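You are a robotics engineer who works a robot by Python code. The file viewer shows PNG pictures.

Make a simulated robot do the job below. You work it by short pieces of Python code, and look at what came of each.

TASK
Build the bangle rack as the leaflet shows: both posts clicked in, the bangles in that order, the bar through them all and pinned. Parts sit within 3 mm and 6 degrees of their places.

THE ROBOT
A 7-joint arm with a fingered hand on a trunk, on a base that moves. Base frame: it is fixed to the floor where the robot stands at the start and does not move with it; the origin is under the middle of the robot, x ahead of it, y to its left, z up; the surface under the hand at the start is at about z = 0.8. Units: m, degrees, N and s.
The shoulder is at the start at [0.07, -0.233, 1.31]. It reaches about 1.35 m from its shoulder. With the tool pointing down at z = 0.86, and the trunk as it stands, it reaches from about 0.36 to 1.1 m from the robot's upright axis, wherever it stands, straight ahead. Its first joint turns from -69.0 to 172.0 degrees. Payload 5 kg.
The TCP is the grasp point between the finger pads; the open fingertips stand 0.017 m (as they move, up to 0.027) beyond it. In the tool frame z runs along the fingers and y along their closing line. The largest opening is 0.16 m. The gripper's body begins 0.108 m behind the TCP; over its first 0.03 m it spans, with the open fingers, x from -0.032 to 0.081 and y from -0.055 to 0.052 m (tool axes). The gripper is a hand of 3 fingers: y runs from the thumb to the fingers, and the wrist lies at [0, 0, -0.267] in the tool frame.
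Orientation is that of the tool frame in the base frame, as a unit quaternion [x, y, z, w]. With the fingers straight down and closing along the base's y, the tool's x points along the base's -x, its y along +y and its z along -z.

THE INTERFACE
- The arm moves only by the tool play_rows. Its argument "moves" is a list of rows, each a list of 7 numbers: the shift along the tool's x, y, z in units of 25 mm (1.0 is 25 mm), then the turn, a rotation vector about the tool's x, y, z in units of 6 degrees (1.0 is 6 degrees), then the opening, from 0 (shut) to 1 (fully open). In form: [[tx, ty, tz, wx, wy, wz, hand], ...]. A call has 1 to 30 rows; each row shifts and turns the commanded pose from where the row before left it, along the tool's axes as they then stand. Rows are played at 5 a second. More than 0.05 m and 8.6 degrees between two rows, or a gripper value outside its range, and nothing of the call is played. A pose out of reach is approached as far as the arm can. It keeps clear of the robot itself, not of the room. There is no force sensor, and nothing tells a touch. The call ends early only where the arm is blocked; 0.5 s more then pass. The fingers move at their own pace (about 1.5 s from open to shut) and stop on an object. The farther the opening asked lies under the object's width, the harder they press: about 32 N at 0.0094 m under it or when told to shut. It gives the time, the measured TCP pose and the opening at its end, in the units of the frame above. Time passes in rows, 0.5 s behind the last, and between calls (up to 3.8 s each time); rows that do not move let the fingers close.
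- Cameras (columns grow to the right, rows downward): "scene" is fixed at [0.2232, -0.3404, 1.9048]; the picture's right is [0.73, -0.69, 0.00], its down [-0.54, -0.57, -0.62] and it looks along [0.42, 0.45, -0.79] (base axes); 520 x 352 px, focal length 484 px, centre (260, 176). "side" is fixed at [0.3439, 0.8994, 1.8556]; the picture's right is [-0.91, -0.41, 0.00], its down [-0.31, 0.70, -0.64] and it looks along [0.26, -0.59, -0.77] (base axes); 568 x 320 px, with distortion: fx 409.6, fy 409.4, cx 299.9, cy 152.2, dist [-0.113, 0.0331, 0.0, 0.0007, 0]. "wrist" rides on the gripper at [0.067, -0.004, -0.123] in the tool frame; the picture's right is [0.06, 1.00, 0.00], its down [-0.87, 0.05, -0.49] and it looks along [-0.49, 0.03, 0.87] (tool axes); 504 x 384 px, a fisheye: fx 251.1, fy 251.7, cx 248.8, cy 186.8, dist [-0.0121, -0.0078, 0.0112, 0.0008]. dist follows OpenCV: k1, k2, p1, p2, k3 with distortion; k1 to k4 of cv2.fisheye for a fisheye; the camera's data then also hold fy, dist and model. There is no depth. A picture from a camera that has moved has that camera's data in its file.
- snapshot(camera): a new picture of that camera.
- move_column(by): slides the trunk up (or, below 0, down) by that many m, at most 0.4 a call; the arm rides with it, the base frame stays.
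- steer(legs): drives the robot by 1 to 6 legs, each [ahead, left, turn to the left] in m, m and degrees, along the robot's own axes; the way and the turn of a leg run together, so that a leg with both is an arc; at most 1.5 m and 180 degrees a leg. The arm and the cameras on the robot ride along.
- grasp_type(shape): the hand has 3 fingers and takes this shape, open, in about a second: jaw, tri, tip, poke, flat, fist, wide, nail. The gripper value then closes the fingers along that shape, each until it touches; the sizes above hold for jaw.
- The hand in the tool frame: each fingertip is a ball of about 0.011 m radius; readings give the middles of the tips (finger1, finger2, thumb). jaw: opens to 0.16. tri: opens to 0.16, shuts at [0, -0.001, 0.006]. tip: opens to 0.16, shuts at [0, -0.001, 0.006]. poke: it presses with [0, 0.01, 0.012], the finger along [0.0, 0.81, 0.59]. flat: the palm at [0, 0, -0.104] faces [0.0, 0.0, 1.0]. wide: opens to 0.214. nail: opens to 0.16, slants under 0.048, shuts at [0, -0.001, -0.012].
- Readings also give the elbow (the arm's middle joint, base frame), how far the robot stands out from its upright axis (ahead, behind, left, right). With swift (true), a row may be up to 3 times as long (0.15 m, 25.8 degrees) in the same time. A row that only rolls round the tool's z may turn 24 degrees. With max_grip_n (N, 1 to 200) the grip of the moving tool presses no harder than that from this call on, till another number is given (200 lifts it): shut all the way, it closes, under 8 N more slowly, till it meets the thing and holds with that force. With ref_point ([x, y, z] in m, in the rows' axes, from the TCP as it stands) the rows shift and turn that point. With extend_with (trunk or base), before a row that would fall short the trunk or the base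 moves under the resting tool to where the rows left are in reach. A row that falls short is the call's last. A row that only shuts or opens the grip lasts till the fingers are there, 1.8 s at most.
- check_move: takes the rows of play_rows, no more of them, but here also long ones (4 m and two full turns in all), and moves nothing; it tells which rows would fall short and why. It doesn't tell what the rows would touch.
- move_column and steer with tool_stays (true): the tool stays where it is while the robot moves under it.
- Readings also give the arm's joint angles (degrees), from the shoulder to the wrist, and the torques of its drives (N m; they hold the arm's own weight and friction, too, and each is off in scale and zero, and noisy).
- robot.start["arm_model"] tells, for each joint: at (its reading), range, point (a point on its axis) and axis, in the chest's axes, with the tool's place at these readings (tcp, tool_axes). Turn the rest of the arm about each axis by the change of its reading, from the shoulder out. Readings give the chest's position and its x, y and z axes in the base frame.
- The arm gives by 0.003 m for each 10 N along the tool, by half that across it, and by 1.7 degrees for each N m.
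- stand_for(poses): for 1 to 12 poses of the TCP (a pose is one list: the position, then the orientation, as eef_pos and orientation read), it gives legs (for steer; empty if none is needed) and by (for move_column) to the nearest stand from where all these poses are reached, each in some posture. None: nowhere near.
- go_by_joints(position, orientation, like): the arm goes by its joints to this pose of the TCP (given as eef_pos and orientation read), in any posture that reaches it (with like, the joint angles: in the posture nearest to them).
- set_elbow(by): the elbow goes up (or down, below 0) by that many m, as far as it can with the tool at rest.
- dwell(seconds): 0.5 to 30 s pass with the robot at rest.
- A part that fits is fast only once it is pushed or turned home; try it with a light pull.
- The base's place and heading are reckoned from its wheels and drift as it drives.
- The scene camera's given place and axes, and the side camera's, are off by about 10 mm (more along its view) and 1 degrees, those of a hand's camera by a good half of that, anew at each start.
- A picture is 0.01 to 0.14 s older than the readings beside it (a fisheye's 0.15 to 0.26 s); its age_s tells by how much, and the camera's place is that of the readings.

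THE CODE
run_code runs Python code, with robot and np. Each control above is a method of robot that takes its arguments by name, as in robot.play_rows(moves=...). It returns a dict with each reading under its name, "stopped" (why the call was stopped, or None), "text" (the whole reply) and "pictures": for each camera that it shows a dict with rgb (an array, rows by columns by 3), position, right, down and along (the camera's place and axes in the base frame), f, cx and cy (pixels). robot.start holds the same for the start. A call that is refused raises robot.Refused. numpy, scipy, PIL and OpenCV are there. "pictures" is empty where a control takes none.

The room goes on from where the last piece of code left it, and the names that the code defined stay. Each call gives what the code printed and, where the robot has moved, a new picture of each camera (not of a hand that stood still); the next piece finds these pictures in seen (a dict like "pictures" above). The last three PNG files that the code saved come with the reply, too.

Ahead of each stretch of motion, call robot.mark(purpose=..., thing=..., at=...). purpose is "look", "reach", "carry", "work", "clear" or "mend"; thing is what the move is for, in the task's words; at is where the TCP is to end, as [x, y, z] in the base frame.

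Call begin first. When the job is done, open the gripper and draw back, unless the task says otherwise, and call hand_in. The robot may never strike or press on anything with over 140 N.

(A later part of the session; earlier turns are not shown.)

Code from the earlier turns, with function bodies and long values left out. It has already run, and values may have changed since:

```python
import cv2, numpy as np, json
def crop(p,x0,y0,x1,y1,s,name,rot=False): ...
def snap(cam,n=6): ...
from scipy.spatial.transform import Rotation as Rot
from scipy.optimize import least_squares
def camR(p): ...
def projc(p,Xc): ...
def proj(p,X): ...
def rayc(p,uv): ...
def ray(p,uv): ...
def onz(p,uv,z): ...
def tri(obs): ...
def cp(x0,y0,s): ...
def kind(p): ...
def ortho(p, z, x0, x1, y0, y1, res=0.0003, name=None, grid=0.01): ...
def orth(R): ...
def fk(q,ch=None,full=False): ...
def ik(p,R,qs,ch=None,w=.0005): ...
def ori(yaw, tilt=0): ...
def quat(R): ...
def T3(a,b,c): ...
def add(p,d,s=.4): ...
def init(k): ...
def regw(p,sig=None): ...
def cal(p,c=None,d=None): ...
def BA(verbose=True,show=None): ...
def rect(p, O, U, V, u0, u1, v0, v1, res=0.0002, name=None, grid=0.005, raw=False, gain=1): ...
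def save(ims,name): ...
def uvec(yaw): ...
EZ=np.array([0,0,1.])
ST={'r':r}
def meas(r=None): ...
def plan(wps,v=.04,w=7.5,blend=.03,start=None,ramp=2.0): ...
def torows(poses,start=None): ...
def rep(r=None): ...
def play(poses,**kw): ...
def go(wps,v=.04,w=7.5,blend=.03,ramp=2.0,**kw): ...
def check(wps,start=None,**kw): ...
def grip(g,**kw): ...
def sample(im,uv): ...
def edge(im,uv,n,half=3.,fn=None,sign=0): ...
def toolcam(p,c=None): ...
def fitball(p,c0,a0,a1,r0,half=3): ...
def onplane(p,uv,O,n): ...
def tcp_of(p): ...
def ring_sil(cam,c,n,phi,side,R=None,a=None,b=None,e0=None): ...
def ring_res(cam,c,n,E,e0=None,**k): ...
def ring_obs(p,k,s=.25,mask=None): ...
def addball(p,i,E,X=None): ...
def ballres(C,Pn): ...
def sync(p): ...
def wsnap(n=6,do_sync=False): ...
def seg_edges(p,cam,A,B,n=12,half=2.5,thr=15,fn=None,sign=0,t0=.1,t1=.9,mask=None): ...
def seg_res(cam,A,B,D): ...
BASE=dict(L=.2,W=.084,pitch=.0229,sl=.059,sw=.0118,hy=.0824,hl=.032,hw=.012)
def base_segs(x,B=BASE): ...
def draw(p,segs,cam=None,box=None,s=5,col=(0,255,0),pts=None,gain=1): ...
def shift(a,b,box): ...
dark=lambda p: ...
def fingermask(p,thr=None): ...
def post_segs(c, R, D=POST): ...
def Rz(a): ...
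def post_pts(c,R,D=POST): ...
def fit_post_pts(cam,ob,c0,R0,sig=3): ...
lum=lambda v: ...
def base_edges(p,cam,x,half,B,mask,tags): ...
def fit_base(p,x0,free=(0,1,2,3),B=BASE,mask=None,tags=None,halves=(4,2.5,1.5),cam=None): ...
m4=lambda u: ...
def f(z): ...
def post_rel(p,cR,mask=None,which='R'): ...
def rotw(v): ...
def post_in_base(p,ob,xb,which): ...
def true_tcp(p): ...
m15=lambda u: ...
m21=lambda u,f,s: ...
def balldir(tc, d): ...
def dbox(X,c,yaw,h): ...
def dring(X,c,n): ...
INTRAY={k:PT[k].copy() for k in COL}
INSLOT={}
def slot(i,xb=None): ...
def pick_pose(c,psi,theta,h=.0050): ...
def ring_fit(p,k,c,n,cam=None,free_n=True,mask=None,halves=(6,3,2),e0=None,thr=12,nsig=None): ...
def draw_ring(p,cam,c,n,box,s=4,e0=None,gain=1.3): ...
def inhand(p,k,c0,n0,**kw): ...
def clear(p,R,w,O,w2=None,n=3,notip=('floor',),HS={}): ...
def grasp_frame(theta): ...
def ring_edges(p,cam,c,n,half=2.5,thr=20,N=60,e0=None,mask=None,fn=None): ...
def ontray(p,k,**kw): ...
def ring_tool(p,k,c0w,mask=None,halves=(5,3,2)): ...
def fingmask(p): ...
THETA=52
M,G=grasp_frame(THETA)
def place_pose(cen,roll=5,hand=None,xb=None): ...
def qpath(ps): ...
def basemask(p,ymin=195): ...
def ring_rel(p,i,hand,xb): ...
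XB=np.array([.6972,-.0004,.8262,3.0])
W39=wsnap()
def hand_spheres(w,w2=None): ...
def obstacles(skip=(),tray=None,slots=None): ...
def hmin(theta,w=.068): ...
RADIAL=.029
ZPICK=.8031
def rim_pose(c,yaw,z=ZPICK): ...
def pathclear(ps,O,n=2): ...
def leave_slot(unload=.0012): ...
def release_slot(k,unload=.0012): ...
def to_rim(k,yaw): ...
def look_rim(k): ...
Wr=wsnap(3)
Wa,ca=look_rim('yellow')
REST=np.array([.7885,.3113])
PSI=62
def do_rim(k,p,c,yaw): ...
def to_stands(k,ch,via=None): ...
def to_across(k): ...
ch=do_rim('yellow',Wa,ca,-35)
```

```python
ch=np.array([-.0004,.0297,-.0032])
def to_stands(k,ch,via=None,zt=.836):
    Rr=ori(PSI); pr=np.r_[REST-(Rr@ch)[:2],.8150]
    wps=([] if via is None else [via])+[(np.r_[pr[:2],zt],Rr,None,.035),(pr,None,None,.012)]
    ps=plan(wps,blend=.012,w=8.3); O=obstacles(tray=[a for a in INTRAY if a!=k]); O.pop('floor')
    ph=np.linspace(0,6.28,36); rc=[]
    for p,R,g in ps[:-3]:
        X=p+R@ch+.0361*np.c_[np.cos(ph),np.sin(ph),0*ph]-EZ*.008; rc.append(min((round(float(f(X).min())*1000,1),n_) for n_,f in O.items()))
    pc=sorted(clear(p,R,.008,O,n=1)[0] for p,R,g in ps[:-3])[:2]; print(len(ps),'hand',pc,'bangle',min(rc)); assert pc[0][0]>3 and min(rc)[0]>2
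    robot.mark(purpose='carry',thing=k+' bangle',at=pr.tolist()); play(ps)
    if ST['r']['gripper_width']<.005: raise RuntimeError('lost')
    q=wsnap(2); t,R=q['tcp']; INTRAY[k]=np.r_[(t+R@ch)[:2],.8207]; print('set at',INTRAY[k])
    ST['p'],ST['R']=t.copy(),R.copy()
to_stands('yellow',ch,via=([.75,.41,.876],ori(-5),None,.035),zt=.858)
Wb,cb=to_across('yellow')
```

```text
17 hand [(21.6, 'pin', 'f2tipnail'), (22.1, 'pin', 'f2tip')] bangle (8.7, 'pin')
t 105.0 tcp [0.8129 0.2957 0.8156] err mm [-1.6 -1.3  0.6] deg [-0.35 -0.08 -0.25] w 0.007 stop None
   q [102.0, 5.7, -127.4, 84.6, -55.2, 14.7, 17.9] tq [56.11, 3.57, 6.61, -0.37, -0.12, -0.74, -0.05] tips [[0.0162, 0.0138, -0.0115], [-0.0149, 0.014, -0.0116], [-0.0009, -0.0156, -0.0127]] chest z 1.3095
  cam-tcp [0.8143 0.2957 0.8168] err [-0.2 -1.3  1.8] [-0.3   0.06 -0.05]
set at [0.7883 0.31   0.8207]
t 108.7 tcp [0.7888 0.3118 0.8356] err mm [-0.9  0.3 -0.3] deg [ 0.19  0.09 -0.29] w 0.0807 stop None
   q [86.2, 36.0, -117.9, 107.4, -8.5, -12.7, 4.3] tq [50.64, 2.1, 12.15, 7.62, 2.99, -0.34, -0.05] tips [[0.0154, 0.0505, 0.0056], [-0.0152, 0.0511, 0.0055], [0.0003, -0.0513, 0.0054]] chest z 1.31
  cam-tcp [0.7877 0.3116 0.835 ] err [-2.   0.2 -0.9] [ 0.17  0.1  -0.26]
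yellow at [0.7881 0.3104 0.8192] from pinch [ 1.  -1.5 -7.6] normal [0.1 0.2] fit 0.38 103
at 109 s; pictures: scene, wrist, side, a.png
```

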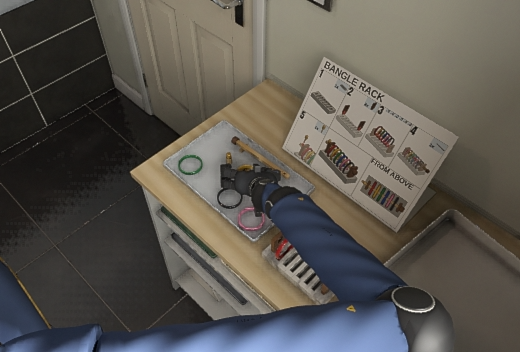

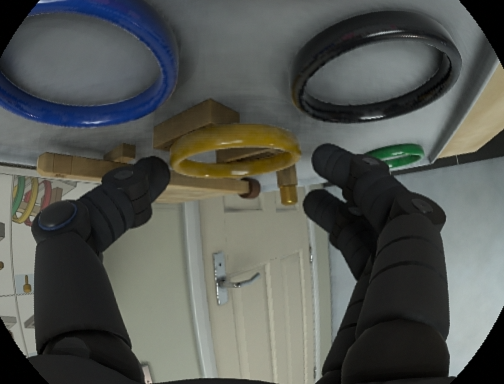

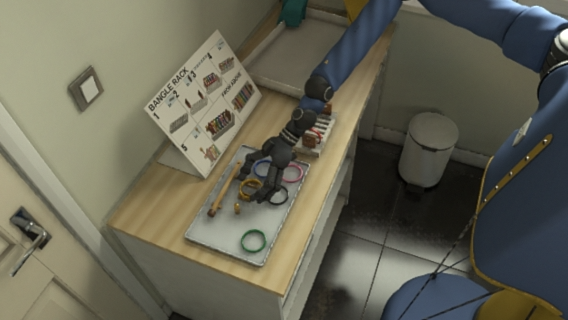

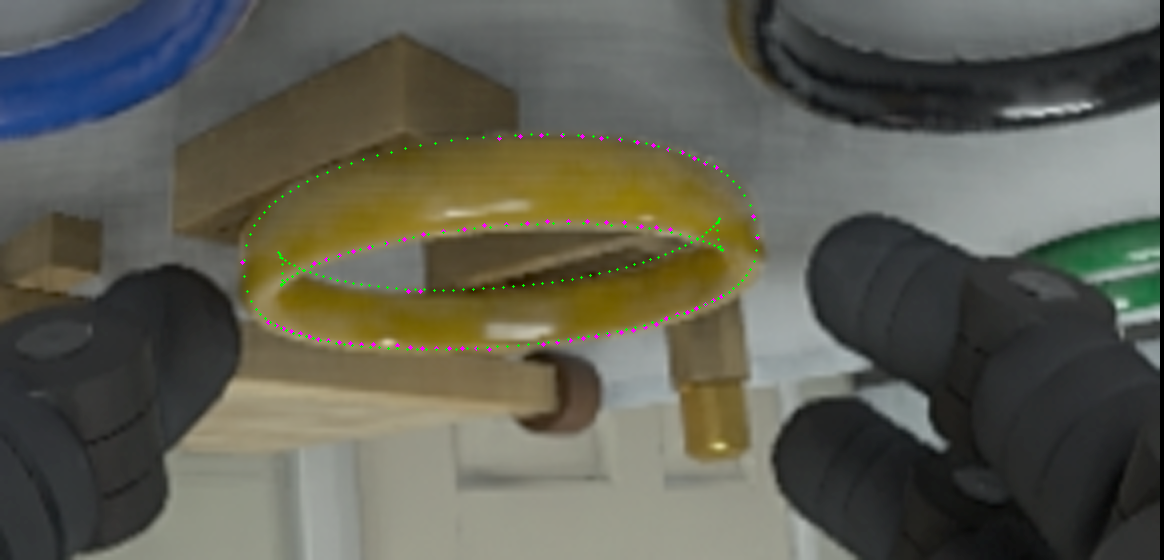

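```python
HAND0=(M+G@np.array([.0005,.0015,.0007]),G@np.array([-.018,.02,1])/np.linalg.norm([-.018,.02,1]))
def do_across(k,p,c,i):
    t,R=p['tcp']; ST['p'],ST['R']=t.copy(),R.copy(); d=(R.T@(c-t)-M)@G
    dd=np.array([.5*(d[0]-.001),d[1]-.001,d[2]+.0004]); assert np.abs(dd[:2]).max()<.005 and -.012<dd[2]<0
    pg=t+R@G@dd
    robot.mark(purpose='reach',thing=k+' bangle',at=pg.tolist())
    go([(pg,None,.076/.16)],v=.004,max_grip_n=8); grip(.063/.16)
    w=ST['r']['gripper_width']
    if not .066<w<.072: raise RuntimeError('width')
    INTRAY.pop(k)
    ph,Rh=place_pose(slot(i)+EZ*.044,8,HAND0)
    wps=[(pg+EZ*.018,None,None,.012),(pg+[-.005,-.01,.075],None,None,.03),(np.r_[ph[:2],.952],Rh,None,.04),(ph,None,None,.022)]
    ps=plan(wps,w=8.3,blend=.022); O=obstacles(); O.pop('floor'); rc=[]; a=np.linspace(0,6.28,36)
    for p_,R_,g in ps[3:]:
        X=p_+(HAND0[0]+.0361*(np.outer(np.cos(a),G[:,0])+np.outer(np.sin(a),G[:,1])))@R_.T; rc.append(min((round(float(f(X).min())*1000-5,1),n_) for n_,f in O.items() if n_!='base'))
    pc=sorted(clear(p_,R_,.068,O,w2=.06,n=1)[0] for p_,R_,g in ps[3:])[:2]; print(len(ps),'hand',pc,'bangle',min(rc)); assert pc[0][0]>4 and min(rc)[0]>4
    robot.mark(purpose='carry',thing=k+' bangle',at=ph.tolist()); play(ps)
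    return look_slot(k,i)
def slotmask(p):
    fm=fingmask(p); return lambda u: (u[1]<196 and 165<u[0]<320) or (280<u[0] and 185<u[1]<300 and fm(u))
def look_slot(k,i,hand=None,name='a.png'):
    p=wsnap(); c,n=inhand(p,k,*(hand or HAND0),nsig=.1)
    xb,e,m=fit_base(p,XB,mask=slotmask(p),halves=(6,3,2),tags=lambda t:t[0]=='B' or (t[0]=='s' and int(t[1])>i)); print('base',xb,e,m)
    ring_rel(p,i,(c,n),xb)
    im=draw_ring(p,toolcam(p),c,n,(140,70,360,330),s=3,e0=np.array([0,1.,0]))
    save([im,draw(p,base_segs(xb),box=(140,70,360,330),s=3,pts=np.vstack([e[2] for e in fit_base.E]))],name)
    return p,(c,n),xb
Wc,hand,xb=do_across('yellow',Wb,cb,1)
```

```text
t 110.0 tcp [0.7916 0.311  0.8277] err mm [ 1.7  0.5 -0.1] deg [ 0.02 -0.01 -0.03] w 0.0762 stop None
   q [86.5, 35.7, -118.8, 106.9, -7.8, -12.3, 4.4] tq [51.12, 1.1, 12.32, 7.25, 3.01, -0.32, -0.01] tips [[0.015, 0.049, 0.007], [-0.015, 0.0484, 0.0056], [-0.0003, -0.0491, 0.0048]] chest z 1.307
t 111.0 tcp [0.7916 0.311  0.8278] err mm [ 1.7  0.5 -0. ] deg [ 0.02 -0.01 -0.03] w 0.0694 stop None
   q [86.5, 35.7, -118.8, 106.9, -7.8, -12.3, 4.4] tq [51.75, 1.53, 12.06, 7.26, 2.94, -0.38, -0.02] tips [[0.0146, 0.0453, 0.0041], [-0.0155, 0.0391, 0.0024], [0.0002, -0.0442, 0.0029]] chest z 1.307
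27 hand [(11.5, 'slot0', 'thtip'), (12.9, 'slot0', 'thtip')] bangle (12.0, 'slot0')
t 117.1 tcp [0.6947 0.0267 0.868 ] err mm [ 0.8  0.2 -0.4] deg [-0.05  0.03  0.15] w 0.0693 stop None
   q [87.6, 62.7, -107.1, 112.6, -38.9, 13.2, 144.9] tq [40.07, 1.91, 12.17, 6.49, 2.11, 0.07, -0.06] tips [[0.0146, 0.0453, 0.0041], [-0.0155, 0.0391, 0.0024], [-0.0004, -0.0443, 0.0024]] chest z 1.308
  cam-tcp [0.696  0.0276 0.8678] err [ 2.1  1.  -0.5] [ 0.04 -0.09  0.17]
ring in hand: from pinch [1.3 1.4 1.4] normal [-0.4  0.8] fit 0.4 117
base [ 0.6982 -0.0006  0.8251  3.3052] 0.2 135
centre-slot [ 1.2  0.5 43.8] bottom [1.2 1.  7.7] normal (x,z) deg [-0.4 -0.8]
at 117 s; pictures: scene, wrist, side, a.png
```

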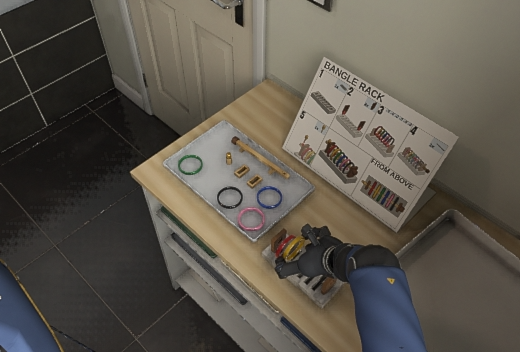

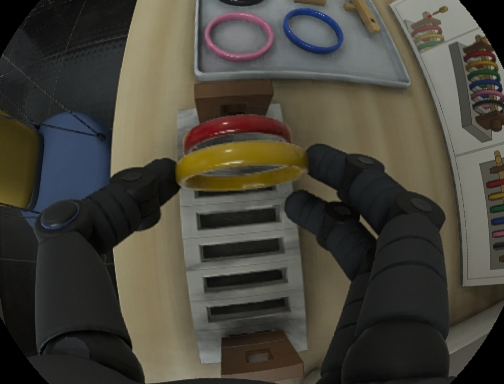

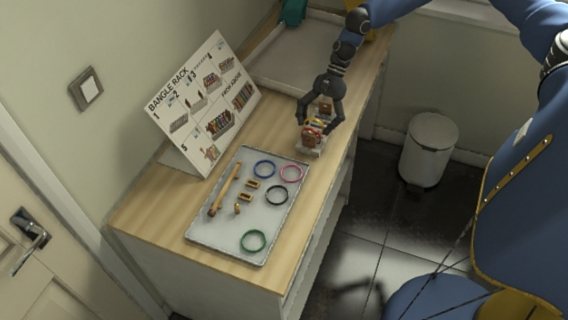

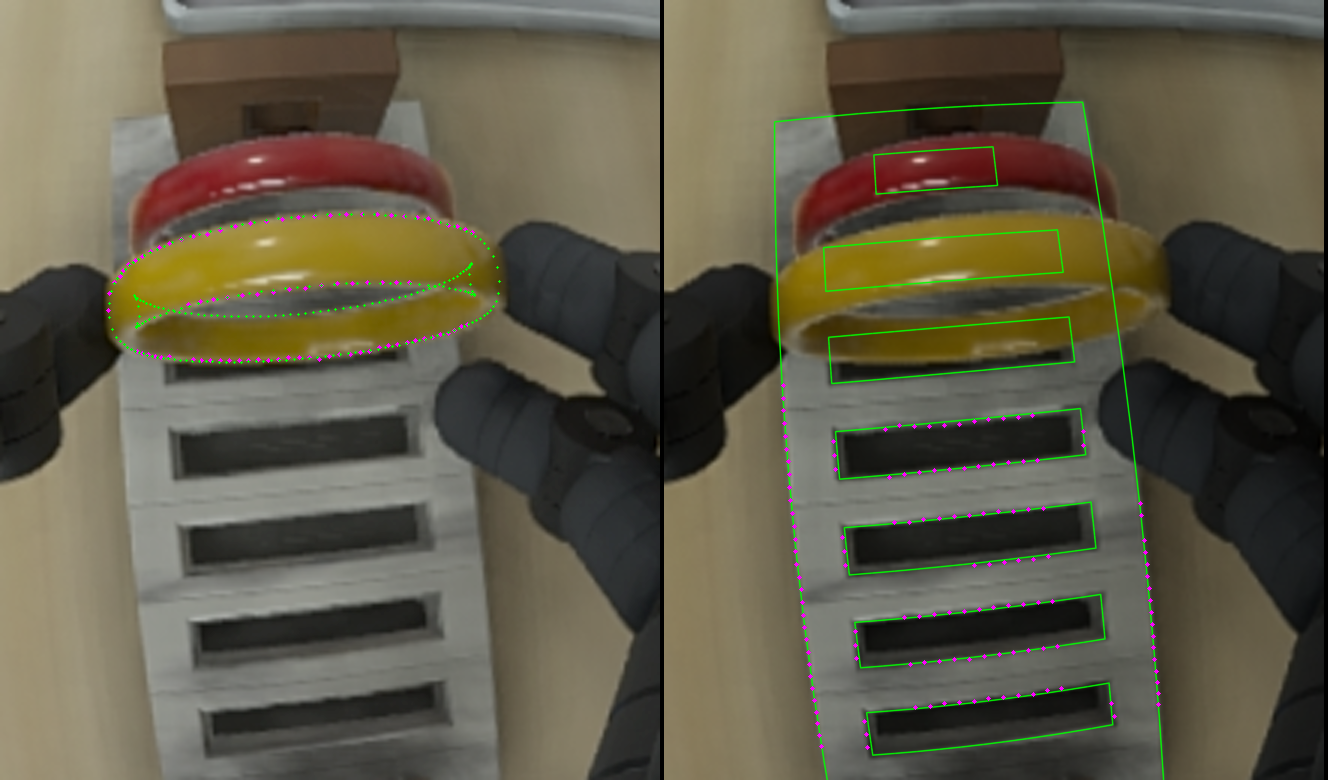

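```python
def insert(k,i,p,hand,xb):
    global XB
    t,R=p['tcp']; c=t+R@hand[0]; n=R@hand[1]; ux,uy=uvec(xb[3]); dn=-EZ+n*n[2]; dn/=np.linalg.norm(dn)
    e=c+dn*.024-slot(i,xb); d=-ux*(e@ux+.0004)-uy*(e@uy); h=(c-slot(i,xb))[2]; assert np.linalg.norm(d)<.006 and .038<h<.05
    XB=.5*(XB+xb); ST['p'],ST['R']=t.copy(),R.copy(); p1=t+d-EZ*(h-.0243)
    robot.mark(purpose='carry',thing=k+' bangle',at=p1.tolist())
    go([(t+d-EZ*.006,None,None,.006),(p1,None,None,.006)],blend=.003)
    q,hand,xb=look_slot(k,i,hand,'b.png'); t,R=q['tcp']; e=(t+R@hand[0]-slot(i,xb))@np.c_[ux,uy,EZ]
    if not(abs(e[0])<.003 and abs(e[1])<.003 and .020<e[2]<.028): raise RuntimeError('not seated')
    INSLOT[i]=k
insert('yellow',1,Wc,hand,xb)
release_slot('yellow',.0006)
to_rim('green',10)
Wa,ca=look_rim('green')
```

```text
t 118.5 tcp [0.6943 0.0264 0.8498] err mm [-0.1 -0.2  1.5] deg [ 0.08 -0.07  0.  ] w 0.0686 stop None
   q [85.9, 62.1, -107.9, 111.5, -37.2, 12.5, 143.4] tq [37.03, 3.0, 10.05, 7.21, 0.98, 0.18, 0.08] tips [[0.0146, 0.0453, 0.0041], [-0.0155, 0.0391, 0.0024], [-0.0004, -0.0443, 0.0024]] chest z 1.3131
  cam-tcp [0.6948 0.0259 0.8495] err [ 0.5 -0.7  1.2] [ 0.04 -0.18  0.12]
ring in hand: from pinch [2.5 0.8 1.3] normal [2.6 0.7] fit 0.32 84
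base [ 0.697  -0.0008  0.8252  3.5451] 0.25 124
centre-slot [ 1.  -0.8 24. ] bottom [  1.    1.5 -12. ] normal (x,z) deg [-0.1 -3.7]
t 121.3 tcp [0.6946 0.0257 0.8807] err mm [ 0.2 -0.9 -0.2] deg [-0.02  0.04 -0.05] w 0.0858 stop None
   q [87.7, 63.0, -106.1, 113.0, -39.8, 13.4, 145.1] tq [40.45, 2.4, 12.47, 6.75, 2.12, 0.05, 0.0] tips [[0.0146, 0.0529, 0.0063], [-0.0151, 0.0535, 0.007], [-0.0001, -0.0549, 0.0055]] chest z 1.313
19 path [(13.2, 'green', 'f1tipnail'), (18.5, 'slot1', 'f2tip')] pick [(2.6, 'green', 'f1tip'), (22.7, 'rim', 'f1'), (43.4, 'black', 'th')]
t 125.5 tcp [0.7046 0.4299 0.8244] err mm [ 0.2  0.3 -0.7] deg [-0.21 -0.25 -0.02] w 0.0157 stop None
   q [101.5, -2.8, -121.4, 90.6, -58.2, 10.7, 83.5] tq [55.36, 5.49, 9.73, 0.87, -0.06, -0.59, 0.03] tips [[0.0149, 0.0174, -0.012], [-0.0151, 0.0192, -0.0115], [0.0004, -0.0196, -0.0139]] chest z 1.3077
  cam-tcp [0.7059 0.4282 0.8241] err [ 1.4 -1.3 -1. ] [ 0.01 -0.27  0.03]
green [0.6993 0.4565 0.8086] expected [0.6994 0.4581 0.8101] in tool [ 1.6 29.  15.5] 0.38 84
at 126 s; pictures: scene, wrist, side, b.png, a.png
```

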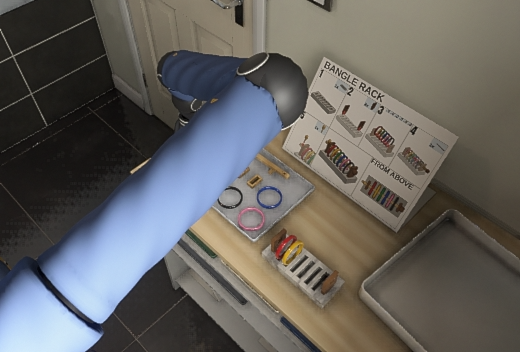

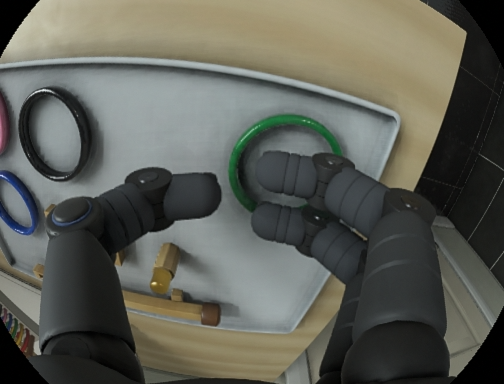

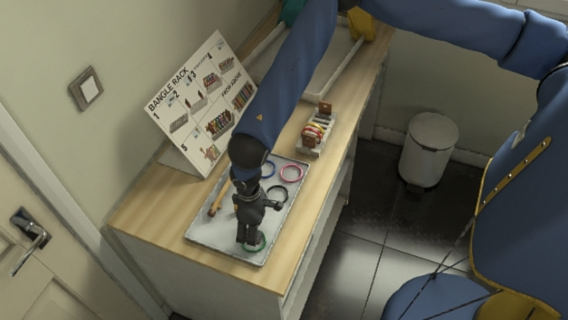

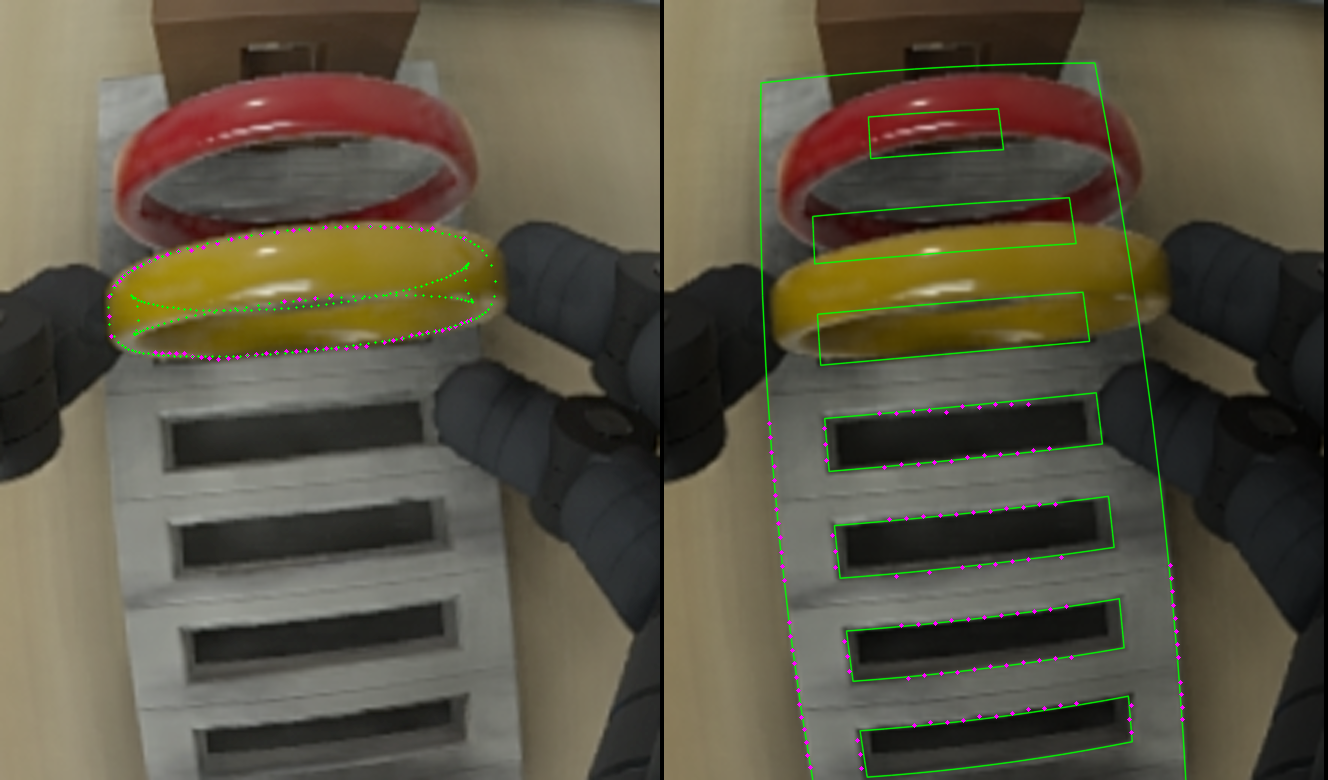

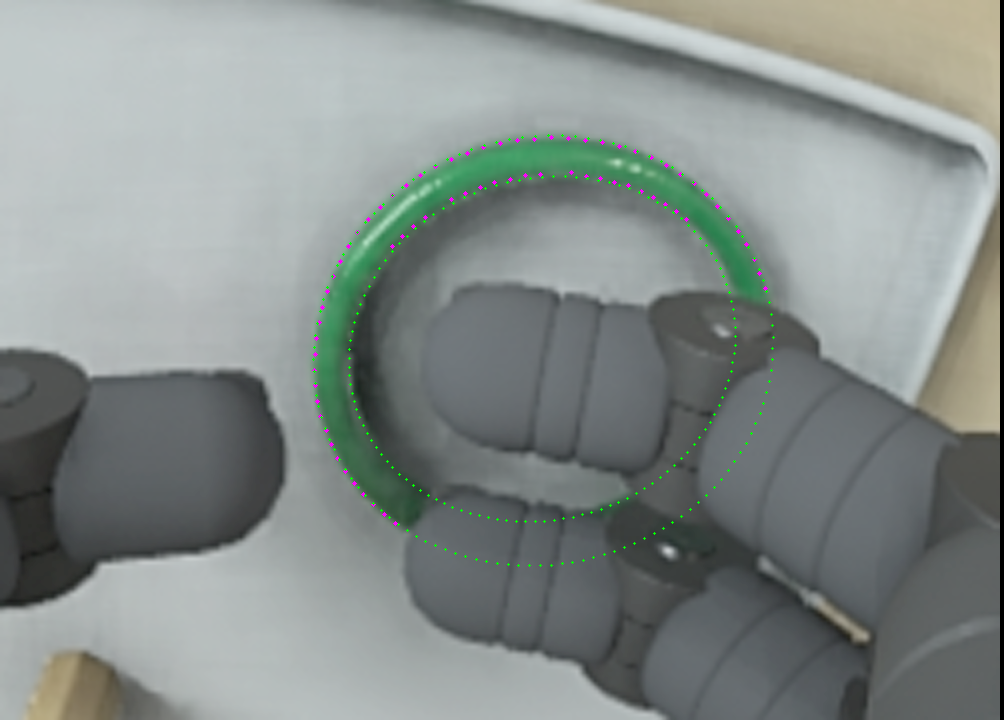

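```python
def seated(p,k,i,xb,mask=None,halves=(4,2,2)):
    ux,uy=uvec(xb[3]); c,n,e,m=ring_fit(p,k,slot(i,xb)+EZ*.024,-uy,mask=mask,halves=halves,nsig=.2)
    Mx=np.c_[ux,uy,EZ]; print(k,'centre-slot',np.round((c-slot(i,xb))@Mx*1000,1),'normal (x,z) deg',np.round(np.degrees(n@Mx)[[0,2]],1),e,m); return c,n
xr_=fit_base(Wr,XB,mask=lambda u:u[1]<200,tags=lambda t:t[0]=='B' or (t[0]=='s' and int(t[1])>0),halves=(6,3,2)); print(xr_); seated(Wr,'red',0,xr_[0])
ch=do_rim('green',Wa,ca,10)
to_stands('green',ch,via=([.735,.345,.848],ori(35),None,.035),zt=.84)
Wb,cb=to_across('green')
```

```text
(array([ 0.6973, -0.0014,  0.8278,  3.2784]), 0.27, 197)
red centre-slot [ 2.1  1.6 17.8] normal (x,z) deg [0.7 0.7] 0.28 104
t 126.8 tcp [0.7034 0.4292 0.8035] err mm [-0.9  1.2  0.9] deg [-0.24  0.09 -0.02] w 0.0157 stop None
   q [99.8, -3.1, -122.0, 89.6, -57.8, 9.9, 83.0] tq [55.74, 4.53, 8.99, 1.1, -0.17, -0.52, -0.02] tips [[0.0149, 0.0174, -0.012], [-0.0151, 0.0192, -0.0115], [0.0004, -0.0196, -0.0139]] chest z 1.3077
shoulder torque change 0.4
t 127.7 tcp [0.7036 0.429  0.8031] err mm [-0.7  1.   0.5] deg [-0.24  0.09 -0.02] w 0.0094 stop None
   q [99.8, -3.1, -122.0, 89.6, -57.8, 9.9, 83.0] tq [55.62, 3.53, 9.18, 0.72, -0.19, -0.42, 0.03] tips [[0.0145, 0.014, -0.0115], [-0.0145, 0.0141, -0.012], [0.0004, -0.016, -0.0143]] chest z 1.3076
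t 129.1 tcp [0.7026 0.428  0.8303] err mm [-1.7  0.   1.7] deg [-0.24  0.09 -0.02] w 0.0084 stop None
   q [101.7, -2.7, -121.0, 90.8, -58.5, 11.1, 83.6] tq [54.89, 4.47, 9.49, 0.23, -0.2, -0.41, -0.06] tips [[0.0145, 0.014, -0.0115], [-0.0145, 0.0141, -0.012], [0.0004, -0.016, -0.0143]] chest z 1.3095
  cam-tcp [0.7025 0.4274 0.8294] err [-1.8 -0.6  0.8] [-0.1   0.21  0.03]
in hand [-0.0001  0.0295 -0.0079] [ 0.0116 -0.003  -0.9999] 0.25 82
10 hand [(25.8, 'rim', 'f1'), (26.7, 'stand0.28', 'thtipnail')] bangle (16.0, 'rim')
t 131.4 tcp [0.8143 0.2989 0.8151] err mm [-0.1  1.5  0.1] deg [-0.31  0.08 -0.25] w 0.0083 stop None
   q [101.5, 5.8, -126.3, 84.2, -56.3, 14.4, 17.4] tq [60.12, 3.96, 8.7, -0.45, -0.08, -0.55, 0.04] tips [[0.0145, 0.014, -0.0115], [-0.0145, 0.0141, -0.012], [0.0004, -0.016, -0.0143]] chest z 1.3066
  cam-tcp [0.8158 0.2987 0.8147] err [ 1.3  1.4 -0.3] [-0.32  0.06 -0.07]
set at [0.7898 0.3127 0.8207]
t 135.3 tcp [0.7906 0.3134 0.8357] err mm [-0.6 -0.8 -0.2] deg [ 0.17 -0.28 -0.11] w 0.0816 stop None
   q [86.7, 35.8, -118.1, 107.4, -8.4, -12.7, 4.4] tq [51.34, 0.91, 12.42, 7.22, 3.02, -0.44, 0.0] tips [[0.0156, 0.0507, 0.006], [-0.0143, 0.0517, 0.0061], [-0.0001, -0.0534, 0.0049]] chest z 1.3062
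  cam-tcp [0.7918 0.3144 0.8364] err [0.6 0.2 0.5] [ 0.22 -0.44 -0.08]
green at [0.7914 0.3144 0.8202] from pinch [ 1.6 -0.  -8. ] normal [ 0.4 -0.3] fit 0.32 117
at 135 s; pictures: scene, wrist, side, b.png, a.png
```

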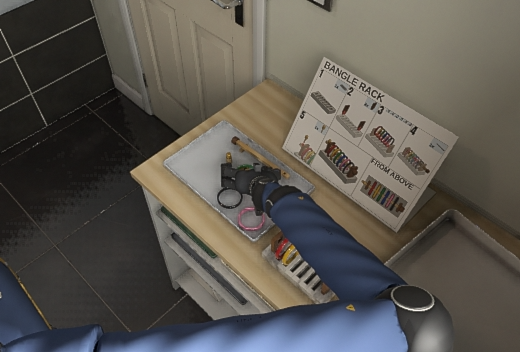

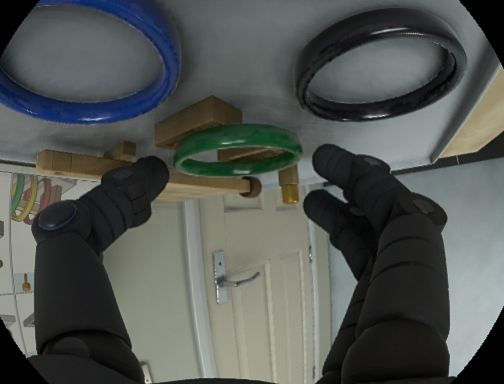

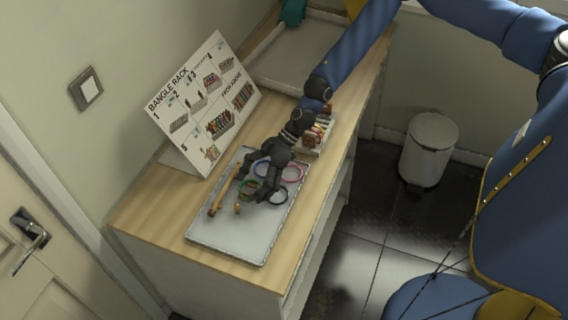

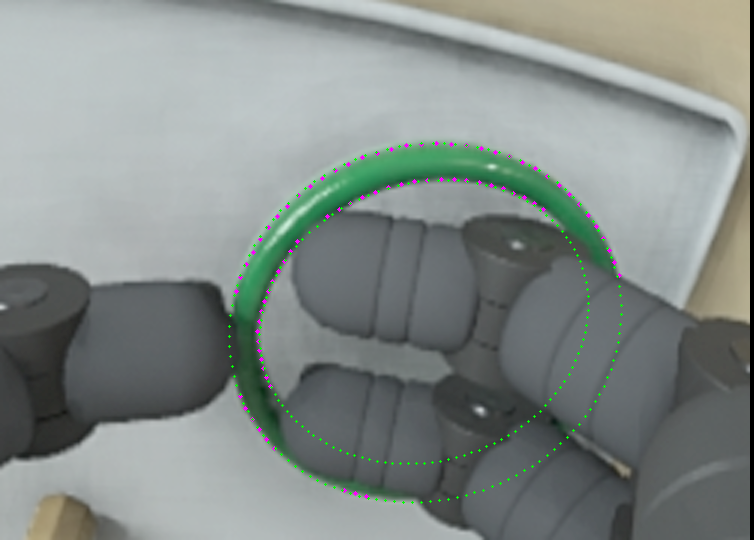

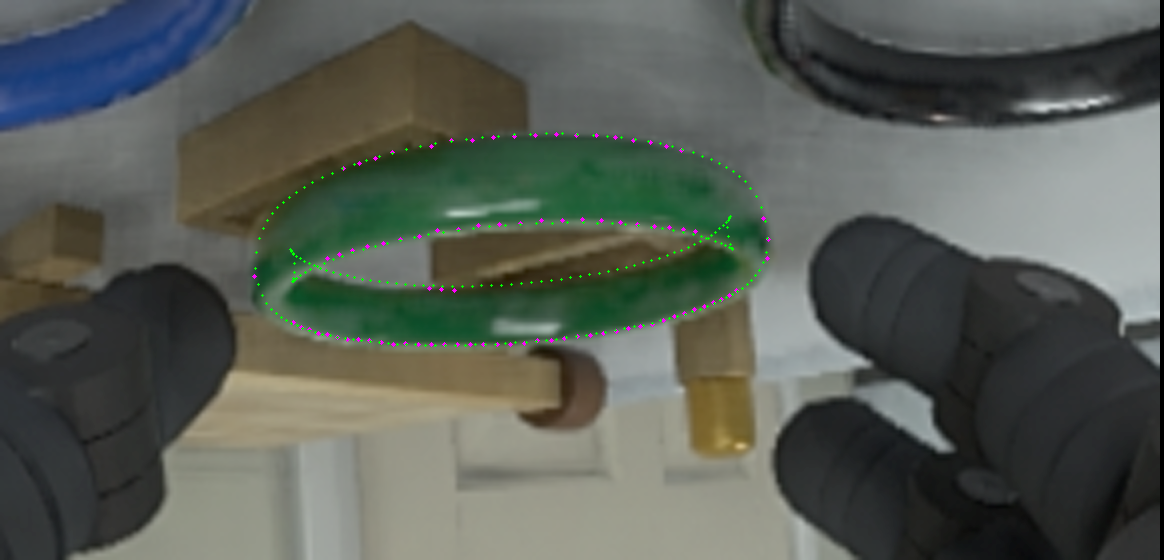

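```python
Wc,hand,xb=do_across('green',Wb,cb,2)
```

```text
t 136.8 tcp [0.7912 0.3119 0.8282] err mm [-1.7 -2.3 -0.6] deg [-0.05  0.16 -0.03] w 0.0757 stop None
   q [86.0, 35.8, -118.1, 107.0, -8.1, -12.6, 3.9] tq [51.17, 2.12, 11.82, 7.49, 2.95, -0.39, -0.07] tips [[0.0152, 0.0492, 0.0066], [-0.0154, 0.0489, 0.0067], [-0.0005, -0.0497, 0.0053]] chest z 1.3063
t 137.9 tcp [0.7914 0.3117 0.8278] err mm [-1.5 -2.5 -1. ] deg [-0.05  0.16 -0.03] w 0.069 stop None
   q [86.0, 35.8, -118.1, 106.9, -8.1, -12.6, 3.8] tq [51.88, 1.73, 12.22, 7.34, 2.99, -0.42, -0.02] tips [[0.0148, 0.0457, 0.0035], [-0.0144, 0.0383, 0.0038], [-0.0006, -0.0432, 0.0033]] chest z 1.3062
27 hand [(11.5, 'slot1', 'thtip'), (12.0, 'postL', 'thtipnail')] bangle (12.0, 'slot1')
t 143.9 tcp [0.6927 0.002  0.8683] err mm [-2.9 -1.5  0.5] deg [0.15 0.35 0.03] w 0.069 stop None
   q [87.8, 64.3, -107.4, 111.6, -39.7, 15.3, 142.9] tq [40.1, 1.46, 12.06, 6.89, 2.02, 0.0, 0.01] tips [[0.0148, 0.0457, 0.0035], [-0.0144, 0.0383, 0.0038], [-0.0006, -0.0432, 0.0033]] chest z 1.3107
  cam-tcp [0.694  0.0008 0.868 ] err [-1.6 -2.7  0.2] [0.05 0.38 0.04]
ring in hand: from pinch [3.2 1.5 0.9] normal [0.6 0.4] fit 0.4 108
base [ 0.6966 -0.0015  0.82    3.0993] 0.33 82
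centre-slot [-0.2 -1.8 47.2] bottom [-0.2 -0.7 11.1] normal (x,z) deg [-0.4 -1.8]
at 144 s; pictures: scene, wrist, side, a.png
```

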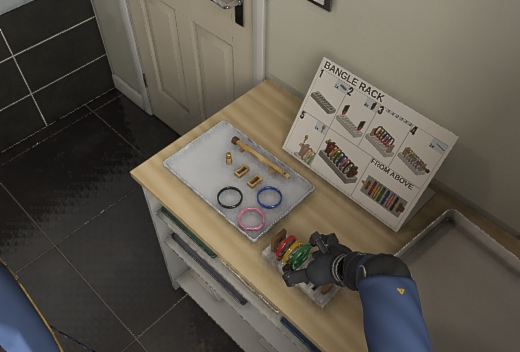

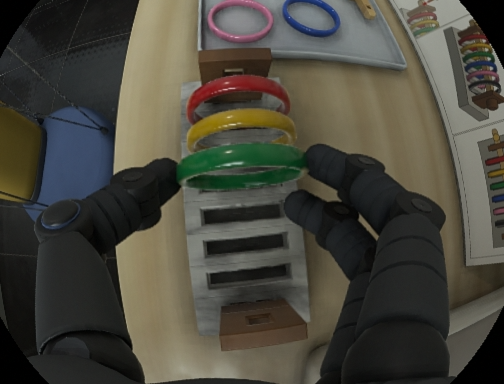

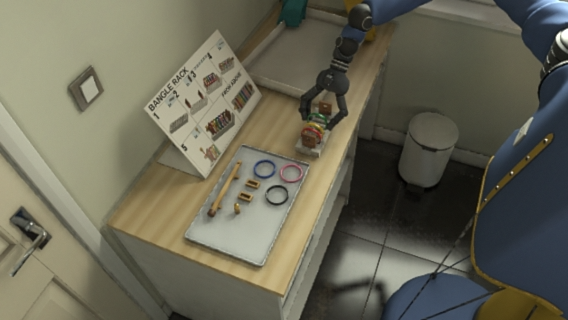

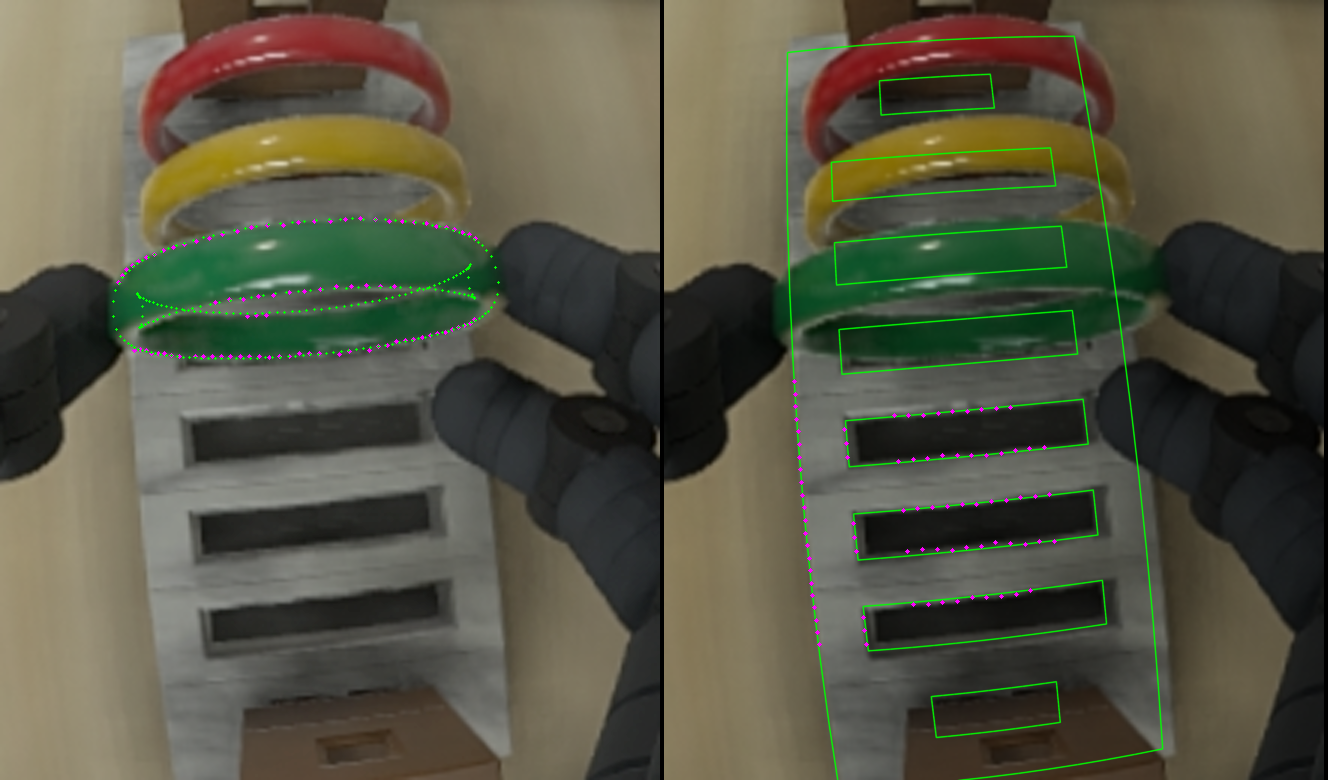

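```python
def base_edges(p,cam,x,half,B,mask,tags):
    sg=base_segs(x,B); Es=[]; H,Wd=p['rgb'].shape[:2]
    for i,(tag,A,Bp) in enumerate(sg):
        if tags is not None and not tags(tag): continue
        j=i//4*4; cen=np.mean([s[1] for s in sg[j:j+4]],0); out=(A+Bp)/2-cen; out/=np.linalg.norm(out); E=[]
        if tag[0]=='B' and out@(cam['position']-A)>0: continue
        for t in np.linspace(*((.03,.97) if tag[0]=='B' else (.2,.8)),max(3,int(np.linalg.norm(A-Bp)/.004))):
            X=A+(Bp-A)*t; u=proj(cam,X)[0]; d=proj(cam,X+(Bp-A)*1e-3)[0]-u; d/=np.linalg.norm(d); m=np.array([d[1],-d[0]]); m*=np.sign(m@(proj(cam,X+out*1e-4)[0]-u))
            if not(8<u[0]<Wd-9 and 8<u[1]<H-9) or (mask is not None and mask(u)): continue
            if tag[0]=='B':
                e,g=edge(p['rgb'],u,m,half,fn=lambda v:(v[...,2]-v[...,0])*1.5,sign=-1)
                if e is None: continue
                top=sample(p['rgb'],(e-m*2.5)[None])[0]; o=sample(p['rgb'],(e+m*2.5)[None])[0]
                if not(1.15<o[0]/o[2]<1.75 and 1.0<o[0]/o[1]<1.25 and o.mean()>55): continue
            else: e,g=edge(p['rgb'],u,m,half,fn=lum,sign=1); top=sample(p['rgb'],(u+m*(half+1.5))[None])[0]
            if e is not None and g>9 and top.mean()>58 and np.ptp(top)<.16*top.mean(): E.append(e)
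        if E: Es.append((i,rayc(p,E),np.array(E)))
    return Es
def fit_base(p,x0,free=(0,1,2,3),B=BASE,mask=None,tags=None,halves=(4,2.5,1.5),cam=None,zsig=.0005):
    cam=cam or cal(p); x=np.array(x0,float)
    for half in halves:
        Es=base_edges(p,cam,x,half,B,mask,tags)
        def f(z):
            y=x.copy(); y[list(free)]=z; sg=base_segs(y,B); return np.r_[np.concatenate([seg_res(cam,sg[i][1],sg[i][2],D) for i,D,E in Es]),[(y[2]-.8258)/zsig*.1]*8]
        s=least_squares(f,x[list(free)],loss='soft_l1',f_scale=.3,x_scale=[.001 if i<3 else .3 for i in free]); x[list(free)]=s.x
    fit_base.E=Es
    return x,round(float(np.median(np.abs(s.fun))),2),len(s.fun)
def slotmask(p):
    return lambda u: np.hypot(u[0]-300,u[1]-207)<21 or (u[0]>300 and 140<u[1]<245) or (140<u[1]<196 and 120<u[0]<330)
def look_slot(k,i,hand=None,name='a.png',p=None):
    p=p or wsnap(); c,n=inhand(p,k,*(hand or HAND0),nsig=.1)
    # the depth along the view is known better from the pinch than from the outline
    v=c-toolcam(p)['position']; v/=np.linalg.norm(v); c=c-v*.7*((c-M)@G[:,0]-.0008)
    xb,e,m=fit_base(p,XB,mask=slotmask(p),halves=(5,3,2),tags=lambda t:t[0]=='B' or (t[0]=='s' and int(t[1])>i)); print('base',xb,e,m)
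    ring_rel(p,i,(c,n),xb)
    im=draw_ring(p,toolcam(p),c,n,(140,30,360,330),s=3,e0=np.array([0,1.,0]))
    save([im,draw(p,base_segs(xb),box=(140,30,360,330),s=3,pts=np.vstack([e[2] for e in fit_base.E]),gain=1.3)],name)
    return p,(c,n),xb
Wc,hand,xb=look_slot('green',2,p=Wc)
seated(Wc,'red',0,xb,mask=lambda u,f,s:u[1]>112); seated(Wc,'yellow',1,xb,mask=lambda u,f,s:u[1]>143)
```

```text
ring in hand: from pinch [3.2 1.5 0.9] normal [0.6 0.4] fit 0.4 108
base [ 0.6978 -0.0013  0.8269  3.2011] 0.21 142
centre-slot [-1.5 -2.4 42. ] bottom [-1.5 -1.2  5.9] normal (x,z) deg [-0.5 -1.8]
red centre-slot [ 2.1  1.3 21.2] normal (x,z) deg [-0.2 -0.2] 0.32 92
yellow centre-slot [ 2.1  1.2 21.1] normal (x,z) deg [-0.1  0.2] 0.34 71
at 144 s; pictures: a.png
```

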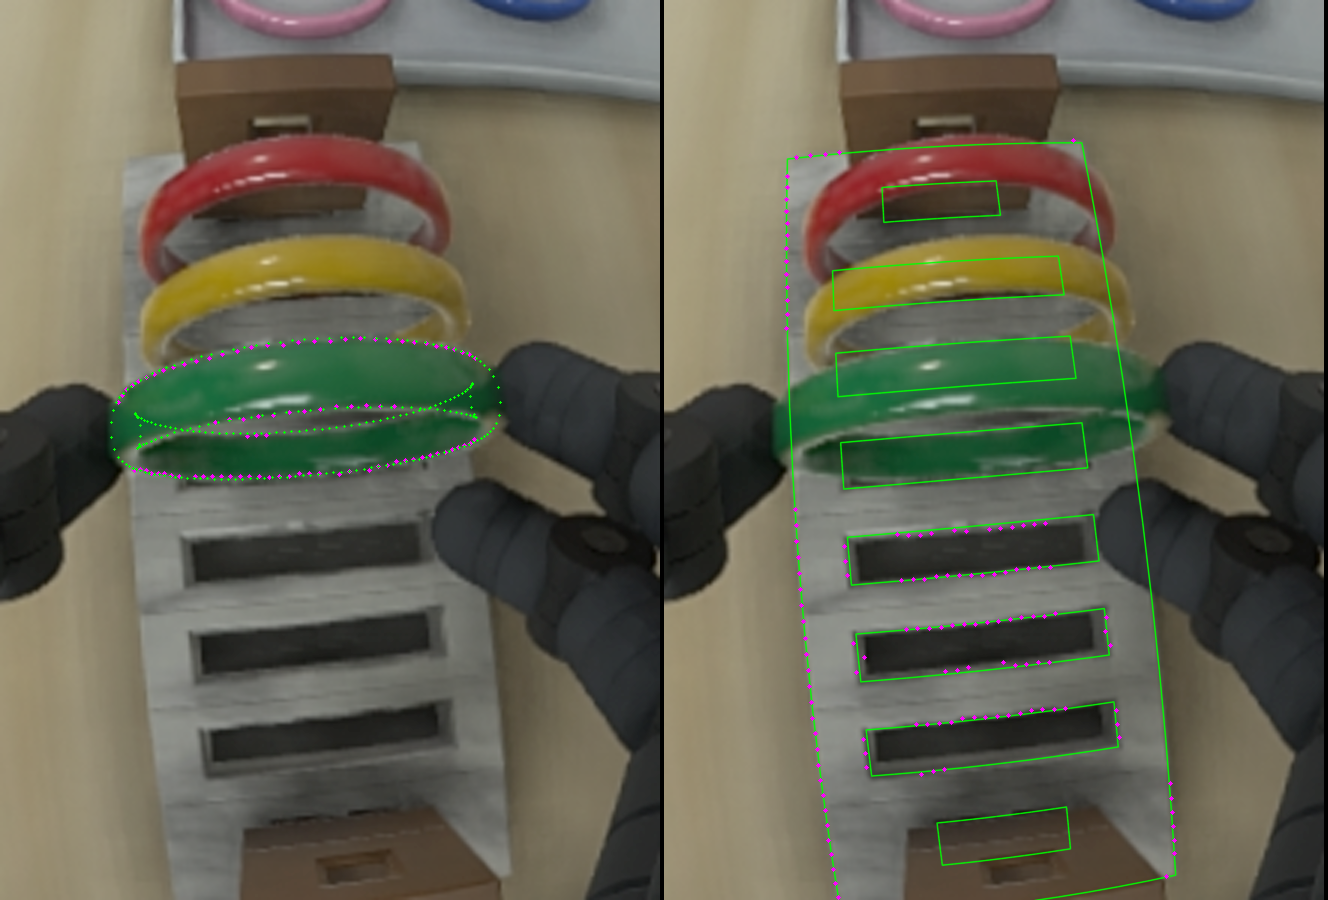

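```python
def insert(k,i,p,hand,xb):
    global XB
    t,R=p['tcp']; c=t+R@hand[0]; n=R@hand[1]; ux,uy=uvec(xb[3])
    Rc=Rot.from_rotvec(np.cross(n,-uy)*.85).as_matrix(); R1=Rc@R
    e=c-slot(i,xb); d=-ux*(e@ux+.0002)-uy*(e@uy-.0007); h=e[2]; assert np.linalg.norm(d)<.006 and .038<h<.05
    XB=.5*(XB+xb); ST['p'],ST['R']=t.copy(),R.copy(); t1=c+d-R1@hand[0]; p1=t1-EZ*(h-.0246)
    robot.mark(purpose='carry',thing=k+' bangle',at=p1.tolist())
    go([(t1-EZ*.005,R1,None,.005),(p1,None,None,.006)],blend=.003)
    q,hand,xb=look_slot(k,i,hand,'b.png'); t,R=q['tcp']; e=(t+R@hand[0]-slot(i,xb))@np.c_[ux,uy,EZ]
    if not(abs(e[0])<.003 and abs(e[1])<.003 and .020<e[2]<.029): raise RuntimeError('not seated')
    INSLOT[i]=k
insert('green',2,Wc,hand,xb)
O=obstacles(); O.pop('floor'); O.pop('blue')
for yaw in range(-40,100,10): print(yaw,clear(*rim_pose(INTRAY['blue'],yaw),.015,O,n=2))
```

```text
t 145.5 tcp [0.6949 0.0047 0.8503] err mm [-0.3  0.8 -0.5] deg [ 0.29 -0.14  0.06] w 0.069 stop None
   q [86.8, 63.2, -107.6, 111.0, -39.7, 13.7, 141.9] tq [39.7, 3.35, 12.08, 7.02, 2.05, 0.11, -0.08] tips [[0.0148, 0.0457, 0.0035], [-0.0144, 0.0383, 0.0038], [-0.0006, -0.0432, 0.0033]] chest z 1.3107
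  cam-tcp [0.695  0.0057 0.8504] err [-0.3  1.8 -0.4] [ 0.21 -0.29  0.28]
ring in hand: from pinch [2.3 1.1 1.4] normal [-1.1  1.2] fit 0.36 109
base [ 0.6971 -0.0006  0.8263  3.3615] 0.28 153
centre-slot [-0.2  1.5 25. ] bottom [ -0.2   0.6 -11.1] normal (x,z) deg [0.5 1.4]
-40 [(-0.4, 'rim', 'th'), (7.6, 'pink', 'th')]
-30 [(-1.8, 'rim', 'th'), (17.7, 'pink', 'th')]
-20 [(-3.3, 'rim', 'th'), (23.1, 'pink', 'f1tip')]
-10 [(-4.8, 'rim', 'th'), (23.8, 'pink', 'f1tip')]
0 [(-4.8, 'rim', 'th'), (25.1, 'pink', 'f1tip')]
10 [(-4.8, 'rim', 'th'), (26.6, 'pink', 'f1')]
20 [(-4.8, 'rim', 'th'), (27.0, 'pink', 'f1')]
30 [(-3.3, 'rim', 'th'), (25.8, 'pink', 'f1')]
40 [(-1.8, 'rim', 'th'), (24.4, 'pink', 'f1')]
50 [(2.8, 'rim', 'th'), (23.3, 'pink', 'f1')]
60 [(9.9, 'rim', 'th'), (22.9, 'pink', 'f1')]
70 [(19.2, 'rim', 'th'), (21.5, 'bar', 'th')]
80 [(9.9, 'bar', 'th'), (19.2, 'rim', 'th')]
90 [(-2.4, 'bar', 'th'), (17.1, 'rim', 'th')]
at 146 s; pictures: scene, wrist, side, b.png
```

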